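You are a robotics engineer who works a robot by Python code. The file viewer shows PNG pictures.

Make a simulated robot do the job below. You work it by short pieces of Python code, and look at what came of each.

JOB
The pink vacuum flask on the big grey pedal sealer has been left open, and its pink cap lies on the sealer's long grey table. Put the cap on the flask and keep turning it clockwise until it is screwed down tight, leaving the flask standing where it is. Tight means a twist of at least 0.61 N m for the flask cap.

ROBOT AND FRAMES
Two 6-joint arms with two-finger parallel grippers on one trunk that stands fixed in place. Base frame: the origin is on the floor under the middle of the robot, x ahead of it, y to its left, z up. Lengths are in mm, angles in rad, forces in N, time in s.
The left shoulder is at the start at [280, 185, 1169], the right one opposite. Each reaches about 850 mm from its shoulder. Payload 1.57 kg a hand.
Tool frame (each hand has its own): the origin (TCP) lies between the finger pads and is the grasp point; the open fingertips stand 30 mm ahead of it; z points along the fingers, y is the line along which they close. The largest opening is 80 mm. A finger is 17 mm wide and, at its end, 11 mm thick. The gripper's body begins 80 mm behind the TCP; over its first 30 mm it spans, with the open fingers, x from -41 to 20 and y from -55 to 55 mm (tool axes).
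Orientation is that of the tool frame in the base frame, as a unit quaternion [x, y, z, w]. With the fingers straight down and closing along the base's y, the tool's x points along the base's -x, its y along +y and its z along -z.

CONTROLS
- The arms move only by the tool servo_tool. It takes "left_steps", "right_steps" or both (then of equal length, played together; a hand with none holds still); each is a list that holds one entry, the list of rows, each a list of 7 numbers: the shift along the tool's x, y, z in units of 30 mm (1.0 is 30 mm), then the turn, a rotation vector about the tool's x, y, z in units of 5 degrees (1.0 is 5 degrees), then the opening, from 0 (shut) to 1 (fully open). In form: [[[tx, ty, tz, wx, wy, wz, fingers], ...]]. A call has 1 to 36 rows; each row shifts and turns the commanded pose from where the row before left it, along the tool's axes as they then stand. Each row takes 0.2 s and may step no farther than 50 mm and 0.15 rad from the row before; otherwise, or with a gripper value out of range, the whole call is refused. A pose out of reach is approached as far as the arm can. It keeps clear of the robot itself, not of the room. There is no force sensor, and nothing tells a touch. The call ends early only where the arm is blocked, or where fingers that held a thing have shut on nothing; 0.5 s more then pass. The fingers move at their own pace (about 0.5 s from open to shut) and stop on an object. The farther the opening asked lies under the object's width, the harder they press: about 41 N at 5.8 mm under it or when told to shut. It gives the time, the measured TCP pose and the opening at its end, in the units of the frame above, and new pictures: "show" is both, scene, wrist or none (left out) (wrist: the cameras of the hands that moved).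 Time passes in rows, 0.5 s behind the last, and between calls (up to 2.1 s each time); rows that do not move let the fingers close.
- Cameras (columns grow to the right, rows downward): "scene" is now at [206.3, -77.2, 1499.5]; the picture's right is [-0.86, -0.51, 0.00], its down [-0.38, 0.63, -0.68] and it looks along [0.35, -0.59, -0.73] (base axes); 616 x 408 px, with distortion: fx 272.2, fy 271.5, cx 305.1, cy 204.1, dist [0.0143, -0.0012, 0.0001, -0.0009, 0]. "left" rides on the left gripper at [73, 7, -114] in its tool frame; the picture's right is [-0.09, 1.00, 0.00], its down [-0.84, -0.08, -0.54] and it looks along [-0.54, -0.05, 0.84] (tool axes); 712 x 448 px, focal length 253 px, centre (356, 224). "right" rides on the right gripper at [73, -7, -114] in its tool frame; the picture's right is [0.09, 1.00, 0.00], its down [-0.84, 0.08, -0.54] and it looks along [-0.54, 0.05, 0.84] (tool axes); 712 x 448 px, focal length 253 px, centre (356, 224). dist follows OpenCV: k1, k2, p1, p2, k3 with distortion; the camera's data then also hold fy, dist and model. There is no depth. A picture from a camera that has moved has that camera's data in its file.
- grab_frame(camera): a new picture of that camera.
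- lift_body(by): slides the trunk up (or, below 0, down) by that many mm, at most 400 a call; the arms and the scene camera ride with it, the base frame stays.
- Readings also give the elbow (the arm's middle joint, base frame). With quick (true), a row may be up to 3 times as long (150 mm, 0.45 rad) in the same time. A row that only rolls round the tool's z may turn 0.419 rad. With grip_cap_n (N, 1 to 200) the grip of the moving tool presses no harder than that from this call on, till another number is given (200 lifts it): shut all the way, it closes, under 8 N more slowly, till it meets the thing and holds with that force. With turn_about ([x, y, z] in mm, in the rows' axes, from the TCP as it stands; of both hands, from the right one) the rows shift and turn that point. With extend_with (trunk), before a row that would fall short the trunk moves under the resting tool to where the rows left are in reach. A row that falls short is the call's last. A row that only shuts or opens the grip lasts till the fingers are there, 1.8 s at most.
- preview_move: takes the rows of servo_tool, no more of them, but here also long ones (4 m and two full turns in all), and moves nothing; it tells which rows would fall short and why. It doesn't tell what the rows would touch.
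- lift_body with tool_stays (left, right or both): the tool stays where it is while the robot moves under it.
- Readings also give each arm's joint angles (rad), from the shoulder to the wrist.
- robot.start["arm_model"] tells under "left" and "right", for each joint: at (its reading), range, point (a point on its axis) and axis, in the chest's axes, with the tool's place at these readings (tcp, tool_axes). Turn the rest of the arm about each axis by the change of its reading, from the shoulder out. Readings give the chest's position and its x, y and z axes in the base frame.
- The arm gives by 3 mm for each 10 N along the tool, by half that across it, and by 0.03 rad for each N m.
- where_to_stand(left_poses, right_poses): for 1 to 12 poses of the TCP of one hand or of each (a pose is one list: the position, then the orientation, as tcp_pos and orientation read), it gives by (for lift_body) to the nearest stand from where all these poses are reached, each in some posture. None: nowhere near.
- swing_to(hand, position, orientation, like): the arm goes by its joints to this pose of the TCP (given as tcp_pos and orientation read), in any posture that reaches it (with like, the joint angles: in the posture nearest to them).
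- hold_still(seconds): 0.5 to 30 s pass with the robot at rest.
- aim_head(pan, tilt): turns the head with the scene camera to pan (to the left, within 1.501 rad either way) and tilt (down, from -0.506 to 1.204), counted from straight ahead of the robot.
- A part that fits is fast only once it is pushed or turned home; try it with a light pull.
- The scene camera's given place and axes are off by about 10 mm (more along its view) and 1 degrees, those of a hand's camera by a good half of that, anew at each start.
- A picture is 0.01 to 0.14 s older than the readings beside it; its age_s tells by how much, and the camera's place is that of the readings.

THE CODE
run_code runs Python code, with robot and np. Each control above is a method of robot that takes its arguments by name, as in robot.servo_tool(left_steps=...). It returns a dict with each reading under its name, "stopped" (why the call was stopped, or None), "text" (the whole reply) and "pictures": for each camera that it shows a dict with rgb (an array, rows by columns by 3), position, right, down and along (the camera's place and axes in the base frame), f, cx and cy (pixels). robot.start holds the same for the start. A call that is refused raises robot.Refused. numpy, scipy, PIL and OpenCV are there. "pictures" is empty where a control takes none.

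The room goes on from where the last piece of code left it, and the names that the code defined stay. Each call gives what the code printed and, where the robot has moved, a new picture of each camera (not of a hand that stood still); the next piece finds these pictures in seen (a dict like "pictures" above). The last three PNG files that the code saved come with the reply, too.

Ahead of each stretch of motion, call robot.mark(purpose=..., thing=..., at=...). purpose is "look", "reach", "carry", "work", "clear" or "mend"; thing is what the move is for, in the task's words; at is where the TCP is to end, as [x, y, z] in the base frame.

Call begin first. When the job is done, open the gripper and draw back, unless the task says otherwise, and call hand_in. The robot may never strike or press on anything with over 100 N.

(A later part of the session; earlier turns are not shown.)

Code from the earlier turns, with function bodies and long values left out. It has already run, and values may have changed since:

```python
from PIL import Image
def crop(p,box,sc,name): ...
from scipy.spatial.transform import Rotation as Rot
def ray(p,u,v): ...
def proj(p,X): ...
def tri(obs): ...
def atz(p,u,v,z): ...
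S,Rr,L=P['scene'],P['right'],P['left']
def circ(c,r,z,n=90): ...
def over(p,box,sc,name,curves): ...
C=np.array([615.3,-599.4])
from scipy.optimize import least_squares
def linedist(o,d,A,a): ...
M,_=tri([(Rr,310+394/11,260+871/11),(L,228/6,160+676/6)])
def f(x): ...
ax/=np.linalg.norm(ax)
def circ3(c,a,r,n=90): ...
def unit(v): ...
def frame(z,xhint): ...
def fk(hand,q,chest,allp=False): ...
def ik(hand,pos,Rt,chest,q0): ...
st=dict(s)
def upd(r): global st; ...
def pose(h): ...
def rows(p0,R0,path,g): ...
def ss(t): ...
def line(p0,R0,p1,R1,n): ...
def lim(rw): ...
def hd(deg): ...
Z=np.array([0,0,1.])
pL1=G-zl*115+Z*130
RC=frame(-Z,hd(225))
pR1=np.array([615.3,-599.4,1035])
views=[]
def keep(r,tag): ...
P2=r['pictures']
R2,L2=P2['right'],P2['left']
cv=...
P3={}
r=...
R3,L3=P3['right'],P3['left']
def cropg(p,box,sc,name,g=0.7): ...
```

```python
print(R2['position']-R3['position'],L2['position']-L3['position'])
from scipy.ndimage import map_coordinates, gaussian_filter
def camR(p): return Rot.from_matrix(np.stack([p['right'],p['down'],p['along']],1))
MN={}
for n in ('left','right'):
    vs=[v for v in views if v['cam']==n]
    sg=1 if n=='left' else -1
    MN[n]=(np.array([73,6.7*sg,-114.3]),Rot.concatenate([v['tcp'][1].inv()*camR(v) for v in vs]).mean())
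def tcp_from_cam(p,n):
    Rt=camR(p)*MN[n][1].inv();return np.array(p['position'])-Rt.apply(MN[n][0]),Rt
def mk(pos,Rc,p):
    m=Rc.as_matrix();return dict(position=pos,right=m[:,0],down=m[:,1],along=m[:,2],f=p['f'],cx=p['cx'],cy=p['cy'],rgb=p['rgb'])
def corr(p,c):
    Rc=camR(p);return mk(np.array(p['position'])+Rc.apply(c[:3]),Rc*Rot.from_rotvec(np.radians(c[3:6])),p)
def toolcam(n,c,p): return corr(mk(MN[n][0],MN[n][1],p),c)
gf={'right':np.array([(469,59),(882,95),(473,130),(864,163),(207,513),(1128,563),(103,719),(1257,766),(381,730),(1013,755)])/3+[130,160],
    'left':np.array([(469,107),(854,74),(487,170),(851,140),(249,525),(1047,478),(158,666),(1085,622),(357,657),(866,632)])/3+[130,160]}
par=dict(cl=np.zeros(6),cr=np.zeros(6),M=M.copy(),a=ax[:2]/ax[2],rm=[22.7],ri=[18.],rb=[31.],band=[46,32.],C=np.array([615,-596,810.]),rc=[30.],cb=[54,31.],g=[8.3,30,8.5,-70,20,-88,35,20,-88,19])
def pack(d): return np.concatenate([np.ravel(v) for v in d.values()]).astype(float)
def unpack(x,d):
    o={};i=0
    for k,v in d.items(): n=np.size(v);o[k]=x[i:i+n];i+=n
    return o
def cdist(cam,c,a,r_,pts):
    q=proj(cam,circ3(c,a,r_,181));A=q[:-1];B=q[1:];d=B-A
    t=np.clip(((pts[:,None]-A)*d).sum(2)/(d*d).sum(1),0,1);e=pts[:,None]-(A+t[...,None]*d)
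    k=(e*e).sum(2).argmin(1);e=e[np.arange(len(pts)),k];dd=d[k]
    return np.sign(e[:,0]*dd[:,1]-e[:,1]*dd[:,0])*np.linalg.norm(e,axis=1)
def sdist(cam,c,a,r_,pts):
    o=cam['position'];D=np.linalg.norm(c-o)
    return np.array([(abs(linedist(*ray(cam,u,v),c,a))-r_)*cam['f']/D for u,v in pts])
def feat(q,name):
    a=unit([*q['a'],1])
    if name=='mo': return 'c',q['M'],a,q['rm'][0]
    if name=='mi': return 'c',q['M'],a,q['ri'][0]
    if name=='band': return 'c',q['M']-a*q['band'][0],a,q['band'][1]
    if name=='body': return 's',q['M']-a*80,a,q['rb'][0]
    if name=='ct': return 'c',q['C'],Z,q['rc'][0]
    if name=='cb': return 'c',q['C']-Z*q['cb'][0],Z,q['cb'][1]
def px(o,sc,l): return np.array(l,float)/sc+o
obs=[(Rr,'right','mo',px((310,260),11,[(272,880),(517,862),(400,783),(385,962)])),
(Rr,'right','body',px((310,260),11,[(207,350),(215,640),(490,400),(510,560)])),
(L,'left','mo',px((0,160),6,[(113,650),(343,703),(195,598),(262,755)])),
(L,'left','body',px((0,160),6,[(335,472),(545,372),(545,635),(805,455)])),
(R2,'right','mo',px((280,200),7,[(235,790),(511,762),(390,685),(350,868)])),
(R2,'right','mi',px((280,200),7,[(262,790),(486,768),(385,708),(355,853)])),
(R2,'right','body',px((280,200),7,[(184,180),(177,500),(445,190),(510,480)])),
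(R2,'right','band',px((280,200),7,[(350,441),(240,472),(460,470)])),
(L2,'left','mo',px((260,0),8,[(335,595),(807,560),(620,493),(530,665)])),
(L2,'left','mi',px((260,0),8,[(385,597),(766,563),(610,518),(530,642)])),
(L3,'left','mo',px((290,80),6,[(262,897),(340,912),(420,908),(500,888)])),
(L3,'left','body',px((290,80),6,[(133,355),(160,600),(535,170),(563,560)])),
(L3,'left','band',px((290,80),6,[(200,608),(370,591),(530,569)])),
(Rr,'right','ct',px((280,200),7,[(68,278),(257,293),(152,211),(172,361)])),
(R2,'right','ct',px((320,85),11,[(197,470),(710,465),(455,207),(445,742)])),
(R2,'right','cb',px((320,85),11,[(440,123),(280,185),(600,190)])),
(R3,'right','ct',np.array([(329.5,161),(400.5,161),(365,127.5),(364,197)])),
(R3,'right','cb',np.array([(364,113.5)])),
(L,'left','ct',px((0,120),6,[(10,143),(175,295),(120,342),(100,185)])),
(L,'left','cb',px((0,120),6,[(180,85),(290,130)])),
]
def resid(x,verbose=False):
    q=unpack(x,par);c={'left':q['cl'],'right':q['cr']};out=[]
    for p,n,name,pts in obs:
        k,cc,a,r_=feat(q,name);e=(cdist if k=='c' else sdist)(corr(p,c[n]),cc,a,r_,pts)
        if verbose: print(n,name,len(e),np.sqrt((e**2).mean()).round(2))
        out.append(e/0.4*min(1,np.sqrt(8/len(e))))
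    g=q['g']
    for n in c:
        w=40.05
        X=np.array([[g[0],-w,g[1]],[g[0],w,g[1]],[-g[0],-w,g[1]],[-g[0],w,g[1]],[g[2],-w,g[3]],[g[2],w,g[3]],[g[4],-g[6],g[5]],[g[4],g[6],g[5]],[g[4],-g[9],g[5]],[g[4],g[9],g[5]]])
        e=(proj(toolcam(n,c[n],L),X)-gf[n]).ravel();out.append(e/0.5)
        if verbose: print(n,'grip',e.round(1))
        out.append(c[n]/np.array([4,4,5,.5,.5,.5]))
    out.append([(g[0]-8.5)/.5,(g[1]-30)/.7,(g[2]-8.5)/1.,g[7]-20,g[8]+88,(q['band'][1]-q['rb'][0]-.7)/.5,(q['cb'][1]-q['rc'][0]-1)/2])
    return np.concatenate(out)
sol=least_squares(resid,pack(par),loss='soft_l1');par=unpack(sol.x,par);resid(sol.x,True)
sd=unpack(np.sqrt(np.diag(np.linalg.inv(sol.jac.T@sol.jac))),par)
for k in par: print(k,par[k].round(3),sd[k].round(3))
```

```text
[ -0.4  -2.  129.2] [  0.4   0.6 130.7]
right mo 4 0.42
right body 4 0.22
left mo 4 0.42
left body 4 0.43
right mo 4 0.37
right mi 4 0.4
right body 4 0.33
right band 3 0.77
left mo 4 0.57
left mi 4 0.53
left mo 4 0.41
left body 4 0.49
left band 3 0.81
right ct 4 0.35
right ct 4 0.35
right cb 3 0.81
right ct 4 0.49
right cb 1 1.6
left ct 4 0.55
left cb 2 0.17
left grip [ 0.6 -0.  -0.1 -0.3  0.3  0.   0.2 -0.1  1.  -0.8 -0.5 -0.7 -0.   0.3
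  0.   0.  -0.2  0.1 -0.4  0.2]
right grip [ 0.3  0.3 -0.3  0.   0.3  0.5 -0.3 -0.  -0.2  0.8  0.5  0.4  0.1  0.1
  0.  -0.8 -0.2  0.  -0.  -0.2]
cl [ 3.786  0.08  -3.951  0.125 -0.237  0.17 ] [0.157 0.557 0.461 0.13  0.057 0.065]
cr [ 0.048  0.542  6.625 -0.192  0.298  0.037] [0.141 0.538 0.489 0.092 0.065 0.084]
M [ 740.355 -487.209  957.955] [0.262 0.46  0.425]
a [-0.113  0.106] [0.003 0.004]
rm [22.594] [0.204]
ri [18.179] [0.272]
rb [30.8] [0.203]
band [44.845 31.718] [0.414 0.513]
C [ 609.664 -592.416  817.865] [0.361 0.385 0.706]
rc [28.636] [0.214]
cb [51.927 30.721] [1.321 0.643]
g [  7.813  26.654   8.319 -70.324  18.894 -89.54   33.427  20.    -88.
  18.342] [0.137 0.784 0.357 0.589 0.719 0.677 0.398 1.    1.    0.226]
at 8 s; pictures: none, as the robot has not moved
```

```python
def fuse(p,n,tcp):
    pos2=tcp[0]+tcp[1].apply(MN[n][0]);Rc=Rot.concatenate([camR(p),tcp[1]*MN[n][1]]).mean()
    return mk((np.array(p['position'])+pos2)/2,Rc,p)
V={}
for v in views:
    if v['cam']!='scene': V[v['cam'][0]+'_'+v['tag']]=fuse(v,v['cam'],v['tcp'])
key={id(Rr):'r_start',id(L):'l_start',id(R2):'r_m1',id(L2):'l_m1',id(R3):'r_m2',id(L3):'l_m2'}
obs2=[(key[id(p)],name,pts) for p,n,name,pts in obs]
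def snap(p,pts,nrm,w=1.5,thr=4):
    im=gaussian_filter(np.asarray(p['rgb'],float),(.5,.5,0));t=np.arange(-w-.5,w+.51,.1);out=[]
    for q,n in zip(pts,nrm):
        if not(2<q[0]<im.shape[1]-2 and 2<q[1]<im.shape[0]-2): continue
        xy=q+np.outer(t,n)-0.5
        pr=np.stack([map_coordinates(im[...,k],[xy[:,1],xy[:,0]],order=1) for k in range(3)],1)
        g=np.linalg.norm(pr[10:]-pr[:-10],axis=1);k=g.argmax()
        if g[k]>thr and 1<k<len(g)-2:
            ww=np.clip(g-0.7*g[k],0,None);out.append(q+n*(ww@t[5:-5])/ww.sum())
    return np.array(out).reshape(-1,2)
def silpts(cam,c,a,r_,hs):
    v=c-cam['position'];v=v-a*(v@a);D=np.linalg.norm(v);v/=D;e=np.cross(a,v);o=[]
    for sg in (1,-1):
        n=-v*r_/D+sg*e*np.sqrt(1-(r_/D)**2);o.append(c+n*r_-np.outer(hs,a))
    return o
def snapcurve(cam,X,mask=None,**k):
    q=proj(cam,X);d=np.gradient(q,axis=0);n=np.stack([-d[:,1],d[:,0]],1);n/=np.linalg.norm(n,axis=1)[:,None]
    if mask is not None: q,n=q[mask],n[mask]
    return snap(cam,q,n,**k)
def near(cam,X,c,a,lo):
    v=cam['position']-c;v=unit(v-a*(v@a));d=X-c;return d@v/np.linalg.norm(d,axis=1)>lo
for k in V: par['n'+k]=np.zeros(6)
def vcam(q,k): return corr(corr(V[k],q['n'+k]),q['c'+k[0]])
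spec=[('r_start','mo',-2),('r_start','mi',-2),('r_start','body',(58,110)),('l_start','mo',-2),('l_start','mi',-2),('l_start','body',(62,110)),
('r_m1','mo',-2),('r_m1','mi',-2),('r_m1','body',(66,160)),('r_m1','band',.5),('l_m1','mo',-2),('l_m1','mi',-2),('l_m2','mo',.3),('l_m2','body',(50,80)),('l_m2','band',.3),
('r_start','ct',-2),('r_m1','ct',-2),('r_m2','ct',-2),('l_start','ct',-2),('r_start','cb',.4),('r_m1','cb',.4),('r_m2','cb',.5)]
def auto(q):
    o=[]
    for k,name,arg in spec:
        cam=vcam(q,k);t,c,a,r_=feat(q,name)
        if t=='c': X=circ3(c,a,r_,49);pts=snapcurve(cam,X,near(cam,X,c,a,arg),w=1.2 if 'start' in k else 2)
        else: pts=np.vstack([snapcurve(cam,X) for X in silpts(cam,q['M'],a,r_,np.linspace(*arg,12))])
        if len(pts): o.append((k,name,pts))
    return o
def resid(x,verbose=False):
    q=unpack(x,par);c={'left':q['cl'],'right':q['cr']};out=[];cams={k:vcam(q,k) for k in V}
    for k,name,pts in obs2:
        t,cc,a,r_=feat(q,name);e=(cdist if t=='c' else sdist)(cams[k],cc,a,r_,pts)
        if verbose: print(k,name,len(e),np.sqrt((e**2).mean()).round(2),end='; ')
        out.append(e/0.3*min(1,np.sqrt(8/len(e))))
    g=q['g']
    for n in c:
        w=40.05
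        X=np.array([[g[0],-w,g[1]],[g[0],w,g[1]],[-g[0],-w,g[1]],[-g[0],w,g[1]],[g[2],-w,g[3]],[g[2],w,g[3]],[g[4],-g[6],g[5]],[g[4],g[6],g[5]],[g[4],-g[9],g[5]],[g[4],g[9],g[5]]])
        e=(proj(toolcam(n,c[n],L),X)-gf[n]).ravel();out.append(e/0.5)
        out.append(c[n]/np.array([4,4,5,.5,.5,.5]))
    for k in V: out.append(q['n'+k]/np.array([.6,.6,.6,.1,.1,.1]))
    out.append([(g[0]-8.5)/.5,(g[1]-30)/1.,(g[2]-8.5)/1.,g[7]-20,g[8]+88,(q['band'][1]-q['rb'][0]-.7)/.5,(q['cb'][1]-q['rc'][0]-1)/2])
    return np.concatenate(out)
def solve(verbose=True):
    global par
    sol=least_squares(resid,pack(par),loss='soft_l1',max_nfev=15,x_scale='jac');par=unpack(sol.x,par)
    if verbose:
        resid(sol.x,True);print()
        sd=unpack(np.sqrt(np.diag(np.linalg.inv(sol.jac.T@sol.jac))),par)
        for k in par: print(k,par[k].round(3),sd[k].round(3) if k[0]!='n' else '')
solve(False);obs2=auto(par);solve()
M=par['M'].copy();ax=unit([*par['a'],1]);C3=par['C'].copy()
cv=[circ3(M-ax*h_,ax,rr) for h_,rr in [(0,22.6),(30,24),(35,31.5),(45,31.5),(62,30.8)]]+[circ3(C3,Z,par['rc'][0]),circ3(C3-Z*par['cb'][0],Z,par['cb'][1])]
over(vcam(par,'l_m2'),(290,80,410,250),6,'a.png',cv);over(vcam(par,'r_m2'),(310,100,420,210),8,'b.png',cv);over(vcam(par,'l_m2'),(20,0,200,120),6,'c.png',cv)
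```

```text
r_start mo 46 0.2; r_start mi 49 0.26; r_start body 22 0.38; l_start mo 49 0.22; l_start mi 49 0.18; l_start body 22 0.19; r_m1 mo 47 0.33; r_m1 mi 46 0.24; r_m1 body 22 0.16; r_m1 band 16 0.41; l_m1 mo 34 0.47; l_m1 mi 49 0.33; l_m2 mo 19 0.21; l_m2 body 24 0.29; l_m2 band 7 0.71; r_start ct 47 0.24; r_m1 ct 48 0.41; r_m2 ct 48 0.45; l_start ct 30 0.15; r_start cb 17 0.49; r_m1 cb 18 0.15; r_m2 cb 16 0.15; 
cl [ 3.377  0.676 -3.855  0.354 -0.049  0.054] [0.229 0.684 0.739 0.154 0.107 0.094]
cr [-0.026  0.983  6.665 -0.092  0.339 -0.111] [0.178 0.663 0.745 0.136 0.092 0.091]
M [ 740.142 -485.701  957.475] [0.489 0.62  0.788]
a [-0.114  0.105] [0.003 0.003]
rm [22.512] [0.1]
ri [17.875] [0.094]
rb [31.004] [0.118]
band [42.72  33.831] [0.376 0.388]
C [ 609.353 -592.575  817.003] [0.543 0.546 0.895]
rc [28.534] [0.118]
cb [50.727 30.936] [1.053 0.238]
g [  7.784  26.52    8.017 -70.391  19.253 -89.95   32.942  20.    -88.
  18.077] [0.127 0.985 0.355 0.891 0.65  0.918 0.358 1.    1.    0.202]
nr_start [ 0.128 -0.145 -0.004  0.029  0.018 -0.056] 
nl_start [-0.419  0.107 -0.175 -0.04  -0.139 -0.011] 
nr_m1 [ 0.204 -0.108  0.046  0.003  0.012  0.02 ] 
nl_m1 [ 0.062 -0.923 -0.088  0.02   0.008  0.009] 
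nl_m2 [ 0.794 -0.11  -0.081  0.059  0.053  0.023] 
nr_m2 [ 0.085  0.093 -1.501  0.014  0.003 -0.003]
at 8 s; pictures: a.png, b.png, c.png
```

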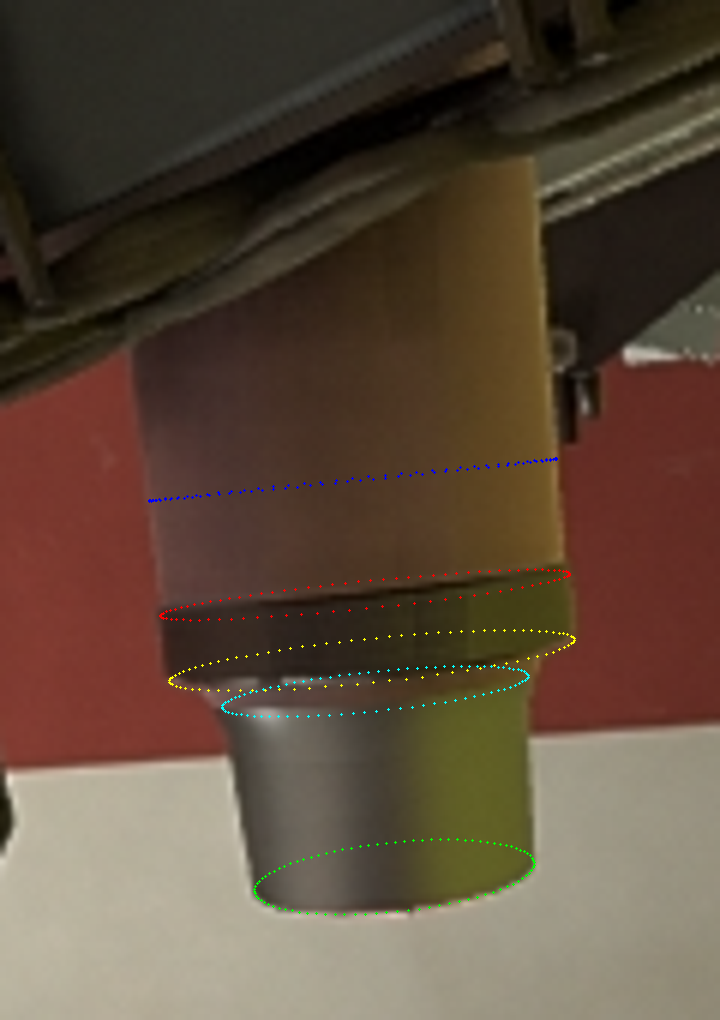

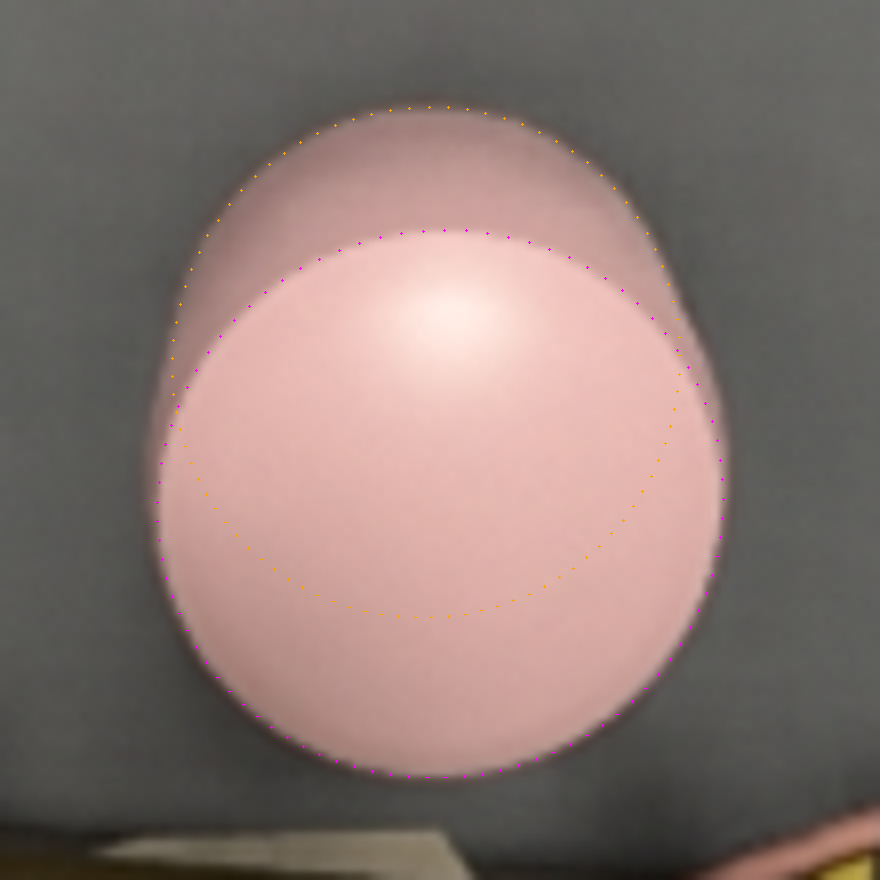

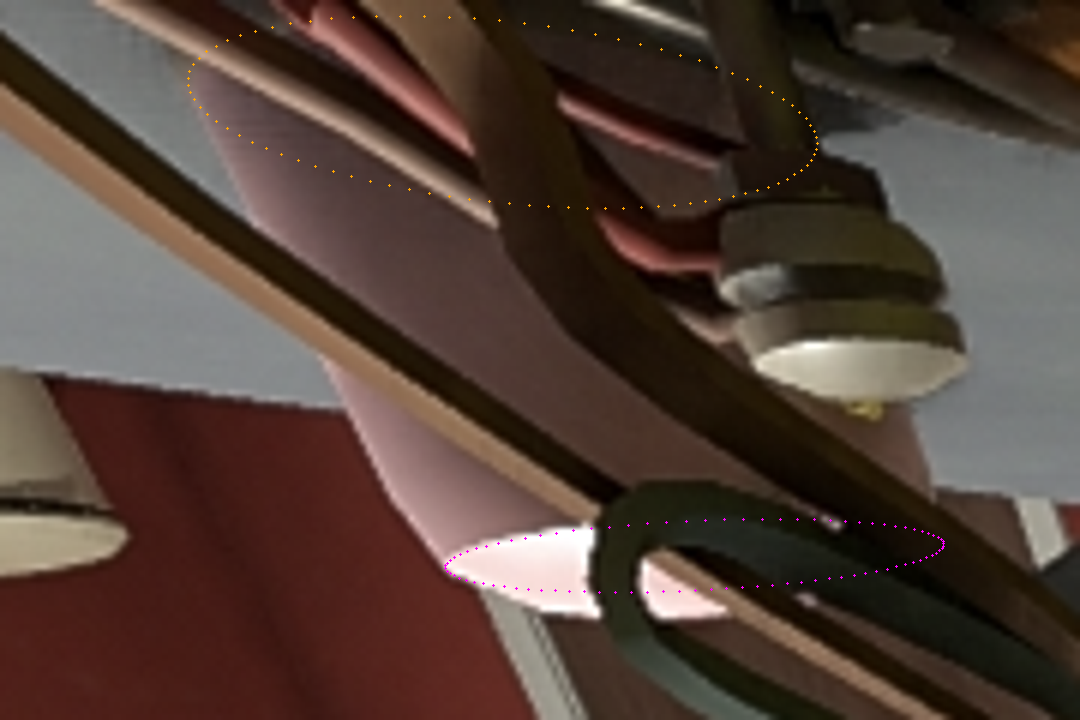

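```python
cs={k:vcam(par,k) for k in V}
G=M-ax*64;h=unit([G[0]-280,G[1]-185,0]);zl=h*np.cos(np.radians(10))-Z*np.sin(np.radians(10));RL=frame(zl,-ax);pLg=G-zl*8
pts={'knot':tri([(cs['r_start'],220+615/5,170+565/5),(cs['l_start'],117/3,90+328/3),(cs['r_m1'],280+705/7,200+210/7),(cs['r_m2'],397,317)]),
'corner':tri([(cs['r_start'],310+878/11,260+490/11),(cs['l_start'],1108/6,160+472/6)]),
'inner':tri([(cs['r_start'],310+240/11,260+240/11),(cs['l_start'],218/6,160+272/6)]),
'loop':tri([(cs['r_start'],310+560/11,260+40/11),(cs['l_start'],278/6,160+45/6),(cs['l_m2'],158,165)]),
'loopend':tri([(cs['l_start'],355/6,160+262/6),(cs['r_m1'],280+710/7,200+275/7),(cs['l_m2'],259,158)]),
'wrap1':tri([(cs['l_start'],535/6,160+298/6),(cs['r_m1'],280+690/7,200+370/7),(cs['l_m2'],292,134)]),
'wrap2':tri([(cs['r_start'],310+730/11,260+400/11),(cs['l_start'],800/6,160+385/6),(cs['l_m2'],384,91)]),
'knob':tri([(cs['r_start'],346.8,252.5),(cs['r_m1'],390,193),(cs['r_m2'],406,250),(cs['l_m2'],162,61)])}
for k,(X,e) in pts.items(): print(k,X,e,'in left tool',RL.inv().apply(X-pLg).round(),'in right tool',RC.inv().apply(X-np.r_[C3[:2],805]).round())
p,R_=pose('left');print(R_.inv().apply(pLg-p),np.degrees((R_.inv()*RL).as_rotvec()))
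```

```text
knot [ 655.9 -498.9  885.5] [1.8, 1.0, 1.7, 1.5] in left tool [ 14. -80. -36.] in right tool [-99.  33. -80.]
corner [ 790.7 -371.1  818.6] [1.3, 1.3] in left tool [ 91. 101. -53.] in right tool [-285.   28.  -14.]
inner [ 668.1 -524.1  874.7] [0.9, 0.9] in left tool [ 20. -84.  -7.] in right tool [-90.   7. -70.]
loop [ 612.7 -467.6  871.2] [0.7, 0.4, 0.7] in left tool [ 36. -98. -83.] in right tool [-91.  86. -66.]
loopend [ 667.8 -481.   878.7] [0.1, 0.2, 0.2] in left tool [ 23. -60. -43.] in right tool [-120.   38.  -74.]
wrap1 [ 688.  -457.2  866.4] [0.3, 1.1, 1.0] in left tool [ 37. -30. -49.] in right tool [-151.   40.  -61.]
wrap2 [ 730.9 -417.4  850.1] [0.7, 1.0, 1.6] in left tool [ 57.  27. -54.] in right tool [-210.   38.  -45.]
knob [ 632.6 -497.2  815.4] [0.7, 0.8, 0.2, 0.4] in left tool [  85. -100.  -39.] in right tool [-84.  51. -10.]
[  3.1406149   -1.79398099 100.95423847] [ 0.02619107  0.18280699 -0.61089829]
at 8 s; pictures: none, as the robot has not moved
```

```python
def best(n,pic=None):
    p,R_=pose(n)
    if pic is None: return p,R_
    p2,R2_=tcp_from_cam(pic,n);return (p+p2)/2,Rot.concatenate([R_,R2_]).mean()
pl,Rl=best('left',L3);pr,Rr_=best('right',R3)
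pl=(pl+(pL1-Z*130))/2; pr=(pr+(pR1-Z*130))/2
pCg=np.r_[C3[:2],804.]
N=10
rl=rows(pl,Rl,line(pl,Rl,pLg,RL,N),1);rr=rows(pr,Rr_,line(pr,Rr_,pCg,RC,N),1)
print(robot.preview_move(left_steps=[rl],right_steps=[rr])['text'])
robot.mark(purpose="reach",thing="the pink cap (right hand) and the flask (left hand)",at=pCg.round().tolist())
r=upd(robot.servo_tool(left_steps=[rl],right_steps=[rr],show='both'));print(r['text']);keep(r,'m3');P4=r['pictures']
print(pLg,best('left',P4['left'])[0],pCg,best('right',P4['right'])[0])
for n in ('left','right'):
    k=n[0]+'_m3';V[k]=fuse(P4[n],n,pose(n));par['n'+k]=np.zeros(6)
over(vcam(par,'l_m3'),(230,80,480,350),4,'a.png',cv);over(vcam(par,'r_m3'),(250,130,460,350),5,'b.png',cv)
```

```text
every row is in reach
time_s: 10.9
left_tcp_pos: [744.8, -484.6, 897.0]
left_orientation: [0.367, 0.672, -0.289, 0.575]
left_gripper_width: 80.2
left_joint angles: [-0.965, 1.389, 0.0, 0.757, -0.005, -0.401, -0.03]
left_elbow: [467.2, -88.0, 1064.9]
right_tcp_pos: [608.9, -593.1, 803.0]
right_orientation: [-0.385, 0.923, -0.001, 0.003]
right_gripper_width: 80.0
right_joint angles: [0.895, 0.948, 0.0, 1.384, 0.003, 0.806, -1.686]
right_elbow: [463.4, -408.7, 1202.1]
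left joints allow a turn about the tool's z of: [2.967, -2.967]
right joints allow a turn about the tool's z of: [4.712, -1.222]
trunk travel left (down, up): [-634.0, 356.0]
chest position: [279.3, 0.4, 1039.4]
chest axes: [[1.0, 0.0, -0.0001], [0.0, 1.0, 0.0001], [0.0001, -0.0001, 1.0]]
head pan, tilt: [-0.452, 0.75]
[ 742.85235171 -485.84397414  895.61545855] [ 743.63299302 -484.9272931   896.41650047] [ 609.35256306 -592.57543965  804.        ] [ 608.5461273  -592.94685493  803.22588444]
at 11 s; pictures: scene, right, left, a.png, b.png
```

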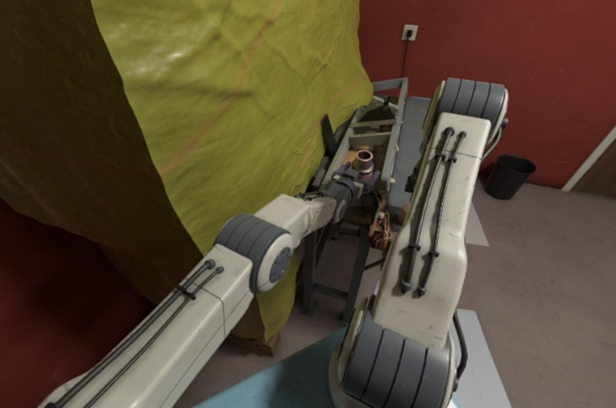

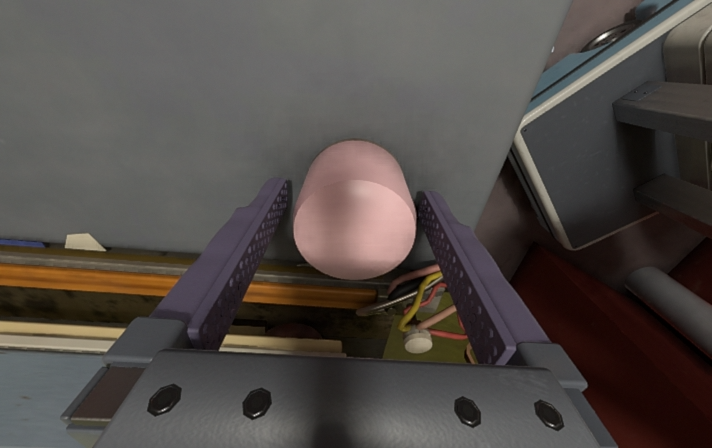

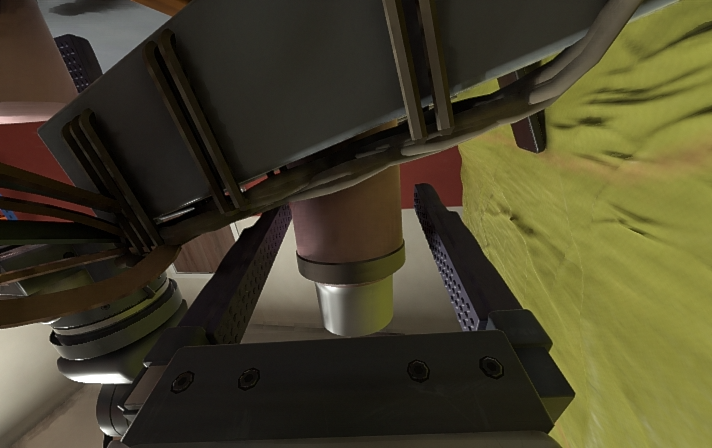

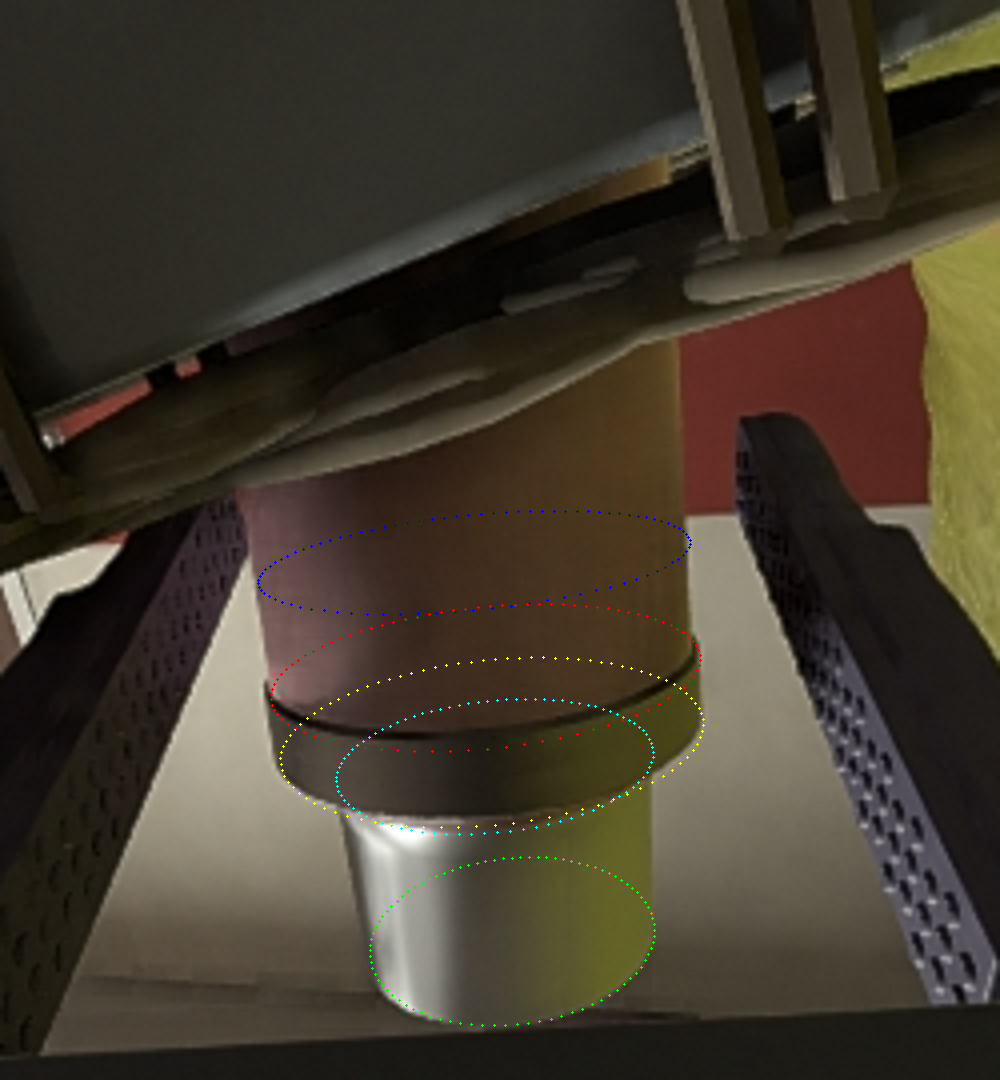

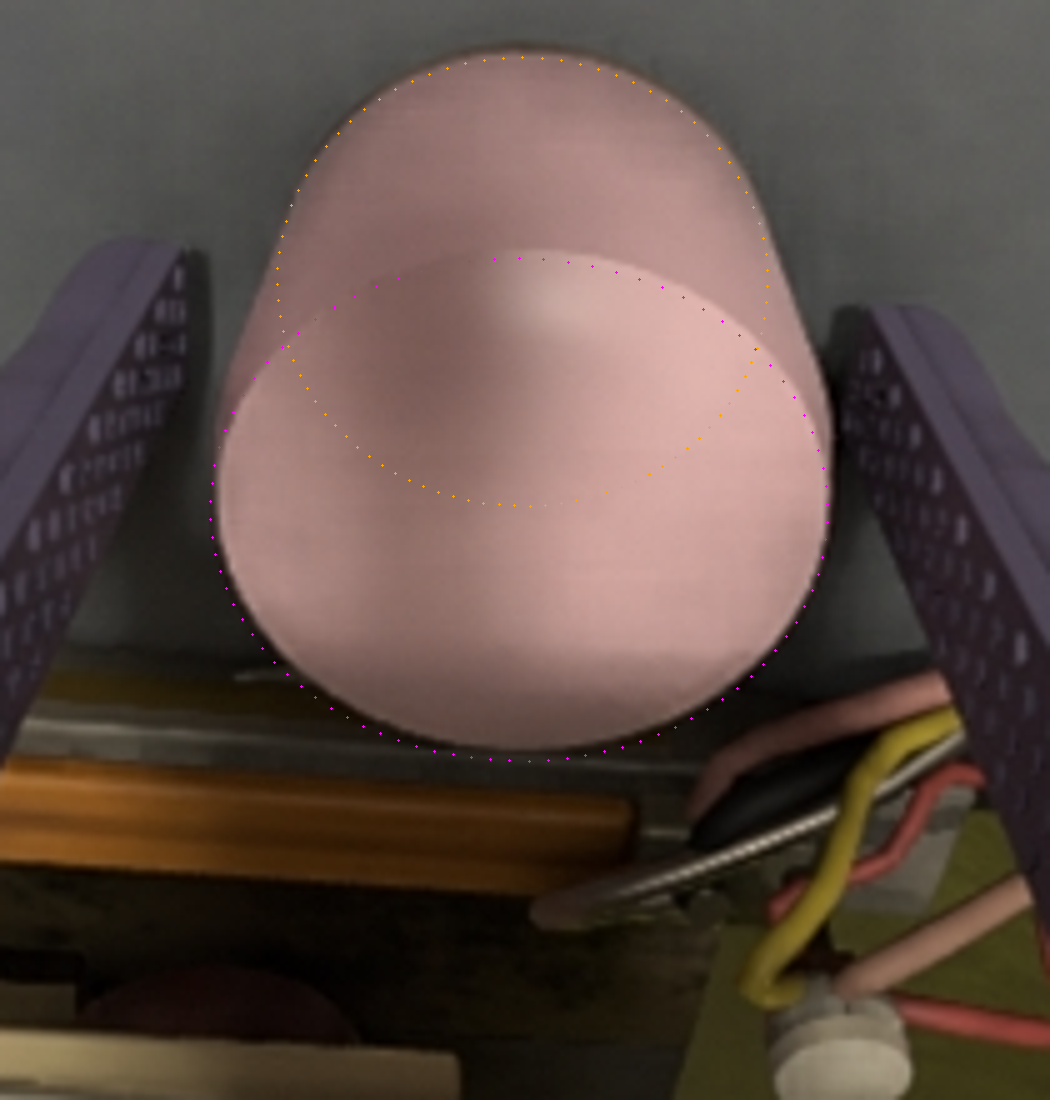

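```python
spec=[x for x in spec if x[1]!='band']
obs2=[o for o in obs2 if o[1]!='band']
man=[('l_m3','band',px((230,80),4,[(300,723),(360,736),(440,739),(540,730),(620,710),(675,682)])),('l_m2','band',px((290,80),6,[(200,611),(370,595),(530,572)]))]
obs2+=man+[('r_m3','ct',px((250,130),5,[(218,490),(827,490),(540,250),(520,750)])),('l_m3','body',px((230,80),4,[(248,560),(266,670),(680,360),(692,630)]))]
par['band']=np.array([46,31.7]);solve(False)
spec+=[('r_m3','ct',-2),('r_m3','cb',.4),('l_m3','body',(50,72)),('l_m3','mo',.25)]
obs2=auto(par)+man;solve()
M=par['M'].copy();ax=unit([*par['a'],1]);C3=par['C'].copy()
def vt(k): return tcp_from_cam(corr(V[k],par['n'+k]),'left' if k[0]=='l' else 'right')
p,R_=vt('l_m3');print('left: flask pt',R_.inv().apply(M-ax*64-p),'axis',R_.inv().apply(ax))
p,R_=vt('r_m3');print('right: cap top',R_.inv().apply(C3-p),'axis',R_.inv().apply(Z))
```

```text
r_start mo 39 0.18; r_start mi 49 0.27; r_start body 22 0.43; l_start mo 49 0.24; l_start mi 49 0.17; l_start body 23 0.24; r_m1 mo 46 0.37; r_m1 mi 44 0.25; r_m1 body 21 0.15; l_m1 mo 38 0.69; l_m1 mi 49 0.33; l_m2 mo 19 0.21; l_m2 body 23 0.33; r_start ct 46 0.18; r_m1 ct 48 0.29; r_m2 ct 47 0.3; l_start ct 30 0.15; r_start cb 14 0.39; r_m1 cb 18 0.14; r_m2 cb 16 0.11; r_m3 ct 48 0.22; r_m3 cb 18 0.12; l_m3 body 24 0.28; l_m3 mo 19 0.49; l_m3 band 6 0.26; l_m2 band 3 0.44; 
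cl [ 3.397  0.729 -4.219  0.31  -0.056  0.074] [0.219 0.596 0.607 0.136 0.103 0.089]
cr [-0.065  1.06   6.307 -0.122  0.366 -0.133] [0.17  0.575 0.614 0.122 0.087 0.088]
M [ 739.864 -485.533  957.703] [0.4   0.515 0.641]
a [-0.113  0.104] [0.002 0.002]
rm [22.515] [0.095]
ri [17.886] [0.092]
rb [30.888] [0.107]
band [46.931 31.425] [0.279 0.341]
C [ 609.171 -592.489  816.955] [0.419 0.438 0.733]
rc [28.497] [0.105]
cb [49.684 31.051] [0.601 0.168]
g [  7.792  26.216   8.132 -70.776  19.316 -90.297  32.982  20.    -88.
  18.1  ] [0.127 0.865 0.339 0.74  0.632 0.773 0.355 1.    1.    0.2  ]
nr_start [ 0.117 -0.286 -0.047  0.061  0.025 -0.026] 
nl_start [-0.374  0.056 -0.164 -0.024 -0.123  0.007] 
nr_m1 [ 0.261 -0.322  0.131  0.01   0.037  0.001] 
nl_m1 [-0.056 -0.748 -0.13  -0.006  0.    -0.001] 
nl_m2 [ 0.654 -0.201  0.017  0.007  0.06   0.005] 
nr_m2 [ 0.216 -0.051 -1.194  0.037  0.021  0.002] 
nl_m3 [ 0.312 -0.181 -0.009  0.077  0.01   0.019] 
nr_m3 [-0.129  0.643 -0.348 -0.045 -0.026 -0.01 ] 
left: flask pt [ 0.24283728 -1.72226498  7.88439348] axis [-9.47842662e-01  7.21577409e-04 -3.18737773e-01]
right: cap top [ -0.37569858  -0.02720106 -13.02656623] axis [-0.00505962 -0.00389284 -0.99997962]
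at 11 s; pictures: none, as the robot has not moved
```

```python
robot.mark(purpose="reach",thing="grip the pink cap (right hand) and steady the flask (left hand)",at=pCg.round().tolist())
gs=[.92,.85,.79,.73,.66,0]
rl=[[0,(-1.6/30 if i==0 else 0),0,0,0,0,g] for i,g in enumerate(gs)]
rr=[[(-.3/30 if i==0 else 0),0,0,0,0,0,g] for i,g in enumerate(gs)]
r=upd(robot.servo_tool(left_steps=[rl],right_steps=[rr],show='both'));print(r['text']);keep(r,'m4');P5=r['pictures']
def addv(Pn,tag):
    for n in ('left','right'):
        if n in Pn:
            k=n[0]+'_'+tag;W[k]=corr(fuse(Pn[n],n,pose(n)),par['c'+n[0]]);WT[k]=best(n,Pn[n])
W={};WT={}
addv(P5,'m4');print(WT['l_m4'][0],WT['r_m4'][0])
cv=[circ3(M-ax*h_,ax,rr) for h_,rr in [(0,22.5),(36,31.4),(46.9,31.4),(64,30.9)]]+[circ3(C3,Z,par['rc'][0]),circ3(C3-Z*par['cb'][0],Z,par['cb'][1])]
over(W['l_m4'],(230,80,480,350),4,'a.png',cv);over(W['r_m4'],(250,130,460,350),5,'b.png',cv)
```

```text
time_s: 12.8
left_tcp_pos: [742.9, -486.3, 896.3]
left_orientation: [0.367, 0.673, -0.289, 0.574]
left_gripper_width: 61.9
left_joint angles: [-0.967, 1.391, 0.0, 0.752, 0.0, -0.398, -0.033]
left_elbow: [466.6, -86.0, 1064.7]
right_tcp_pos: [609.7, -592.5, 804.6]
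right_orientation: [-0.385, 0.923, 0.0, 0.003]
right_gripper_width: 61.7
right_joint angles: [0.894, 0.948, 0.0, 1.381, 0.003, 0.812, -1.686]
right_elbow: [463.4, -408.7, 1202.1]
left joints allow a turn about the tool's z of: [2.967, -2.967]
right joints allow a turn about the tool's z of: [4.712, -1.222]
trunk travel left (down, up): [-634.0, 356.0]
chest position: [279.3, 0.4, 1039.4]
chest axes: [[1.0, 0.0, -0.0001], [0.0, 1.0, 0.0001], [0.0001, -0.0001, 1.0]]
head pan, tilt: [-0.452, 0.75]
[ 743.19293045 -486.64964698  895.98043852] [ 610.02353255 -592.96104117  804.7679451 ]
at 13 s; pictures: scene, right, left, a.png, b.png
```

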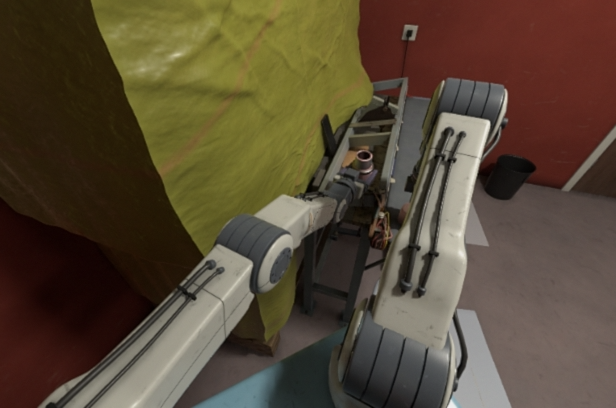

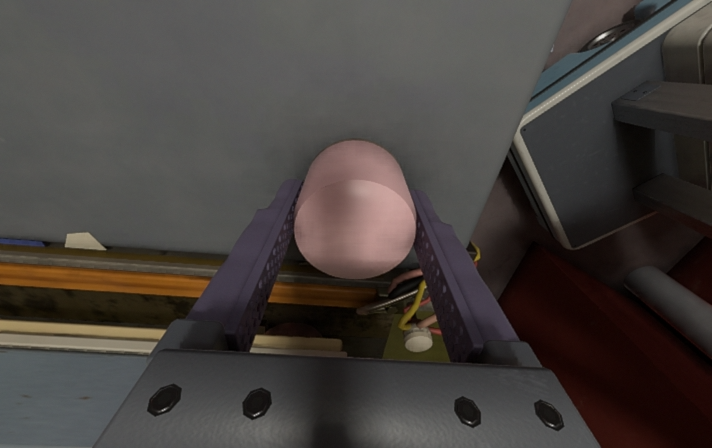

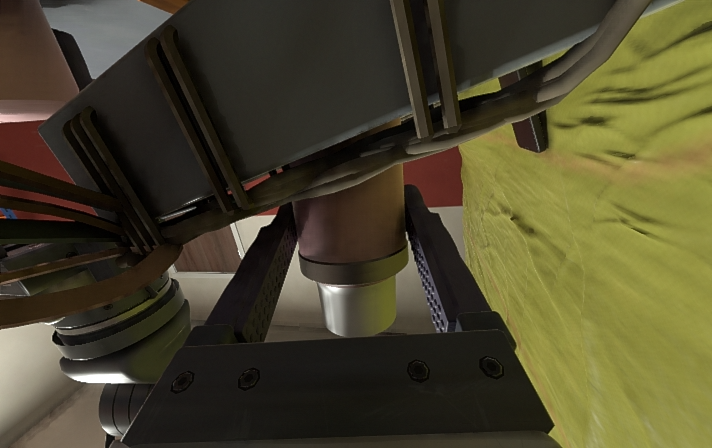

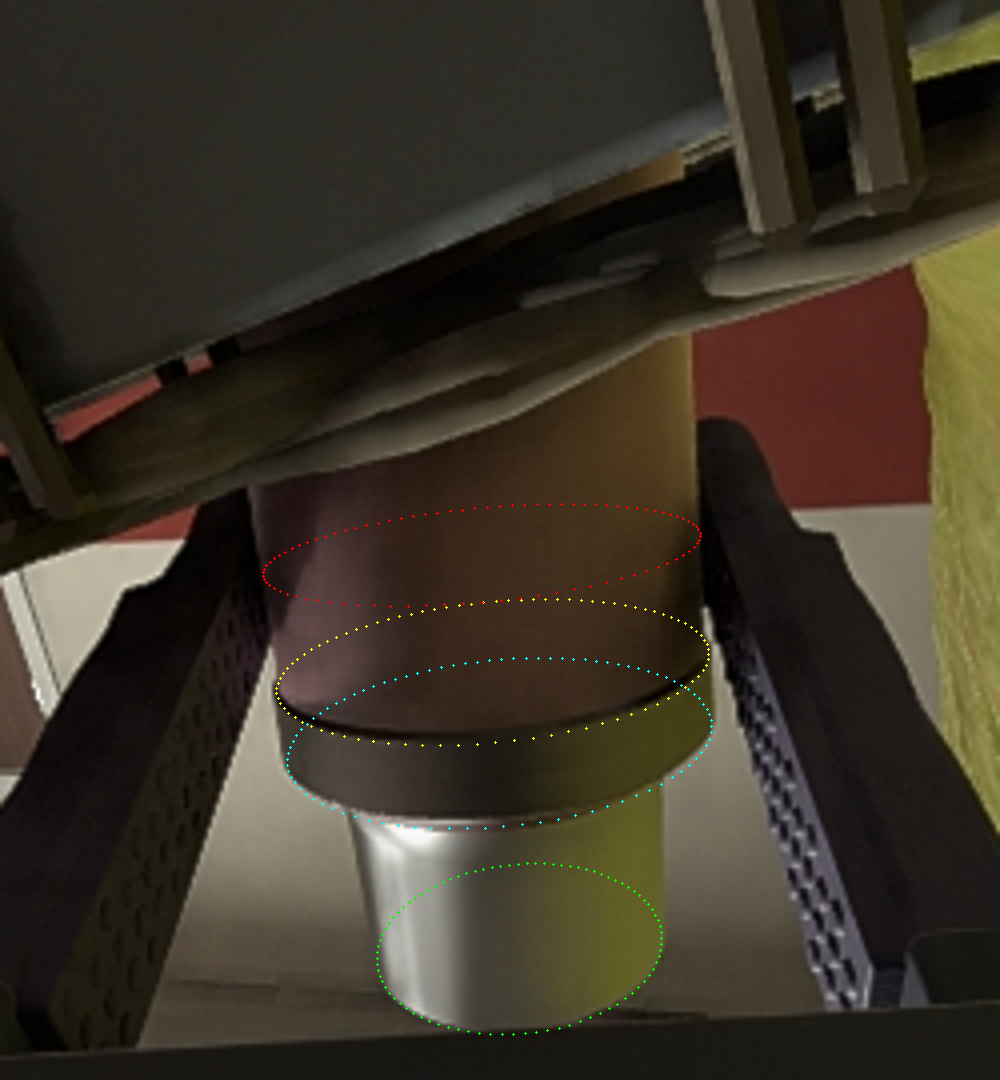

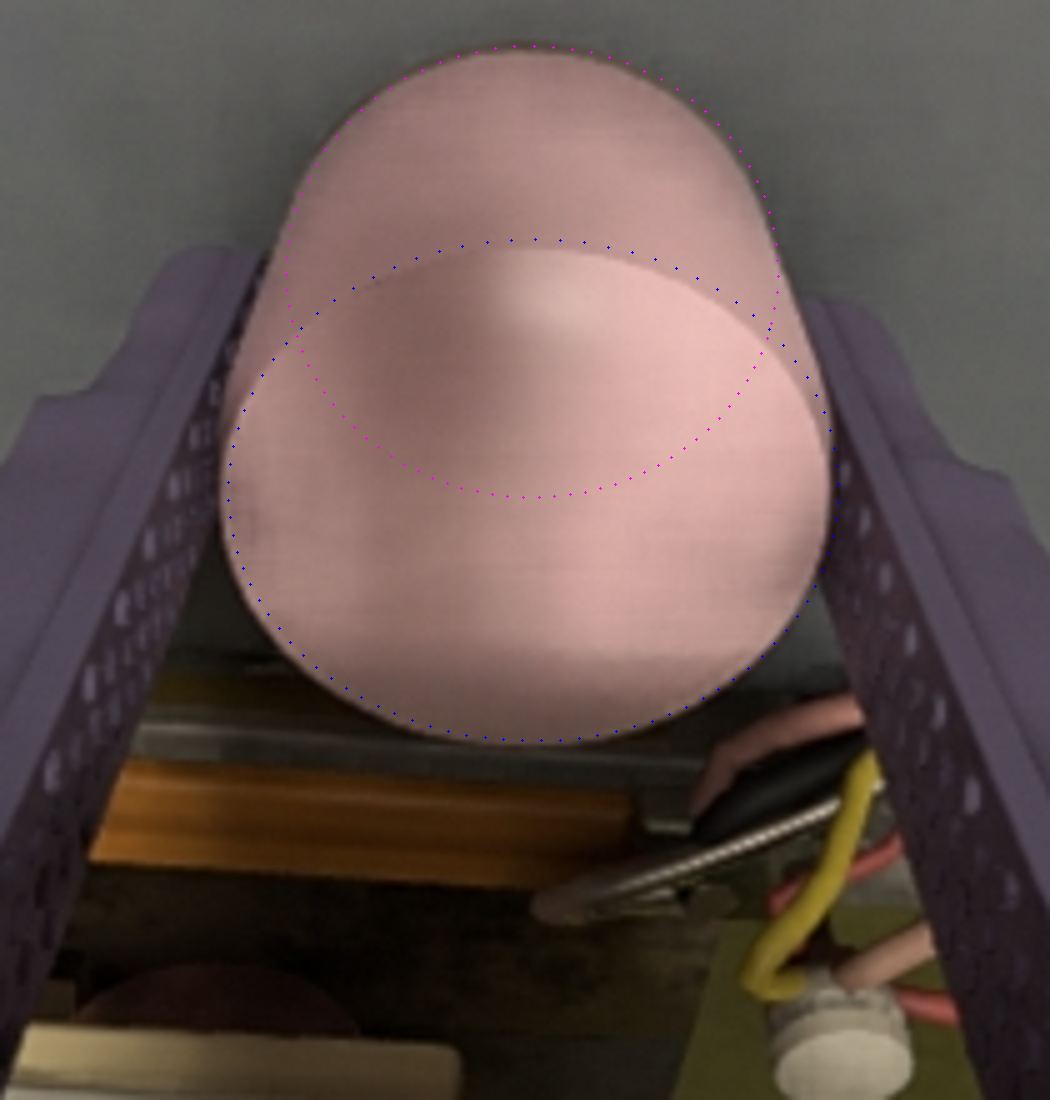

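```python
ch=np.array(st['chest position'])
pr=np.array([609.3,-592.7,804.]);Rr_=Rot.concatenate([WT['r_m4'][1],vt('r_m3')[1]]).mean()
pH=M+ax*(37+9)
RH=frame(-ax,hd(309))
q,e=ik('right',pH,RH,ch,[.57,.6,0,1.2,0,1.1,-2.8]);print(q.round(2),e)
B=[pr,pr+Z*210,pH+np.array([-70,-60,70]),pH]
N=22;path=[];rv=(Rr_.inv()*RH).as_rotvec()
for i in range(1,N+1):
    t=ss(i/N);p=(1-t)**3*B[0]+3*t*(1-t)**2*B[1]+3*t*t*(1-t)*B[2]+t**3*B[3]
    path.append((p,Rr_*Rot.from_rotvec(rv*ss((i/N-.22)/.75))))
for p,R_ in path:
    b=p+R_.apply([0,0,37])-M;print(p.round(),'rim above mouth',round(b@ax),'off axis',round(np.linalg.norm(b-ax*(b@ax))))
rr=rows(pr,Rr_,path,0);print(lim(rr));print(robot.preview_move(right_steps=[rr])['text'])
```

```text
[ 0.57  0.63  0.    1.26 -0.03  1.1  -2.8 ] 2.516869778797605e-11
[ 609. -593.  808.] rim above mouth -181 off axis 175
[ 609. -593.  818.] rim above mouth -171 off axis 174
[ 610. -592.  835.] rim above mouth -155 off axis 173
[ 611. -592.  855.] rim above mouth -134 off axis 171
[ 612. -590.  879.] rim above mouth -111 off axis 168
[ 615. -588.  904.] rim above mouth -86 off axis 164
[ 618. -584.  929.] rim above mouth -61 off axis 158
[ 623. -580.  953.] rim above mouth -38 off axis 151
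[ 629. -574.  975.] rim above mouth -17 off axis 142
[ 637. -567.  993.] rim above mouth 2 off axis 132
[ 646. -559. 1009.] rim above mouth 16 off axis 120
[ 655. -550. 1020.] rim above mouth 27 off axis 107
[ 666. -541. 1027.] rim above mouth 34 off axis 92
[ 677. -531. 1031.] rim above mouth 38 off axis 78
[ 688. -522. 1031.] rim above mouth 38 off axis 63
[ 698. -513. 1028.] rim above mouth 35 off axis 49
[ 708. -504. 1024.] rim above mouth 30 off axis 36
[ 717. -496. 1019.] rim above mouth 25 off axis 24
[ 724. -490. 1013.] rim above mouth 19 off axis 14
[ 730. -485. 1008.] rim above mouth 14 off axis 6
[ 733. -482. 1004.] rim above mouth 10 off axis 2
[ 735. -481. 1003.] rim above mouth 9 off axis 0
(np.float64(25.6), np.float64(0.133))
every row is in reach
at 13 s; pictures: scene
```

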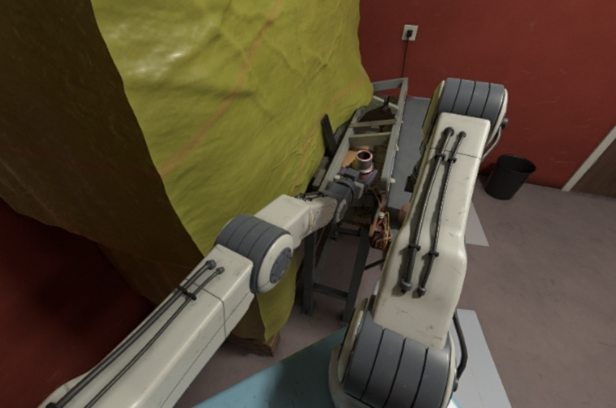

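```python
robot.mark(purpose="carry",thing="the pink cap onto the flask",at=pH.round().tolist())
r=upd(robot.servo_tool(right_steps=[rr],show='both'));print(r['text']);P6=dict(r['pictures'])
if 'left' not in P6: P6['left']=robot.grab_frame(camera='left')['pictures']['left']
addv(P6,'m5');p,R_=WT['r_m5'];print(p,pH,np.degrees((RH.inv()*R_).as_rotvec()))
def curves(p,R_):
    z=R_.apply(Z)
    return [circ3(M-ax*h_,ax,rr_) for h_,rr_ in [(0,22.5),(36,31.4),(46.9,31.4),(64,30.9)]]+[circ3(p-13*z,z,28.5),circ3(p+36.7*z,z,31.05)]
over(W['l_m5'],(260,200,450,350),6,'a.png',curves(p,R_));over(W['r_m5'],(260,90,450,300),5,'b.png',curves(p,R_));crop(P6['scene'],(320,90,420,210),8,'c.png')
```

```text
time_s: 17.7
left_tcp_pos: [742.9, -486.3, 896.3]
left_orientation: [0.368, 0.671, -0.29, 0.574]
left_gripper_width: 61.9
left_joint angles: [-0.967, 1.391, 0.0, 0.75, 0.0, -0.4, -0.033]
left_elbow: [466.6, -86.0, 1064.7]
right_tcp_pos: [733.2, -480.1, 1001.5]
right_orientation: [0.9, -0.43, 0.071, 0.024]
right_gripper_width: 61.7
right_joint angles: [0.564, 0.625, 0.0, 1.278, -0.033, 1.094, -2.8]
right_elbow: [469.0, -303.1, 1287.0]
right joints allow a turn about the tool's z of: [5.76, -0.175]
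trunk travel left (down, up): [-634.0, 356.0]
chest position: [279.3, 0.4, 1039.4]
chest axes: [[1.0, 0.0, -0.0001], [0.0, 1.0, 0.0001], [0.0001, -0.0001, 1.0]]
head pan, tilt: [-0.452, 0.75]
[ 733.89127773 -479.25905186 1001.7729284 ] [ 734.73280838 -480.78165938 1003.16826449] [-0.2594754  -0.17656399  0.00074455]
at 18 s; pictures: scene, right, a.png, b.png, c.png
```

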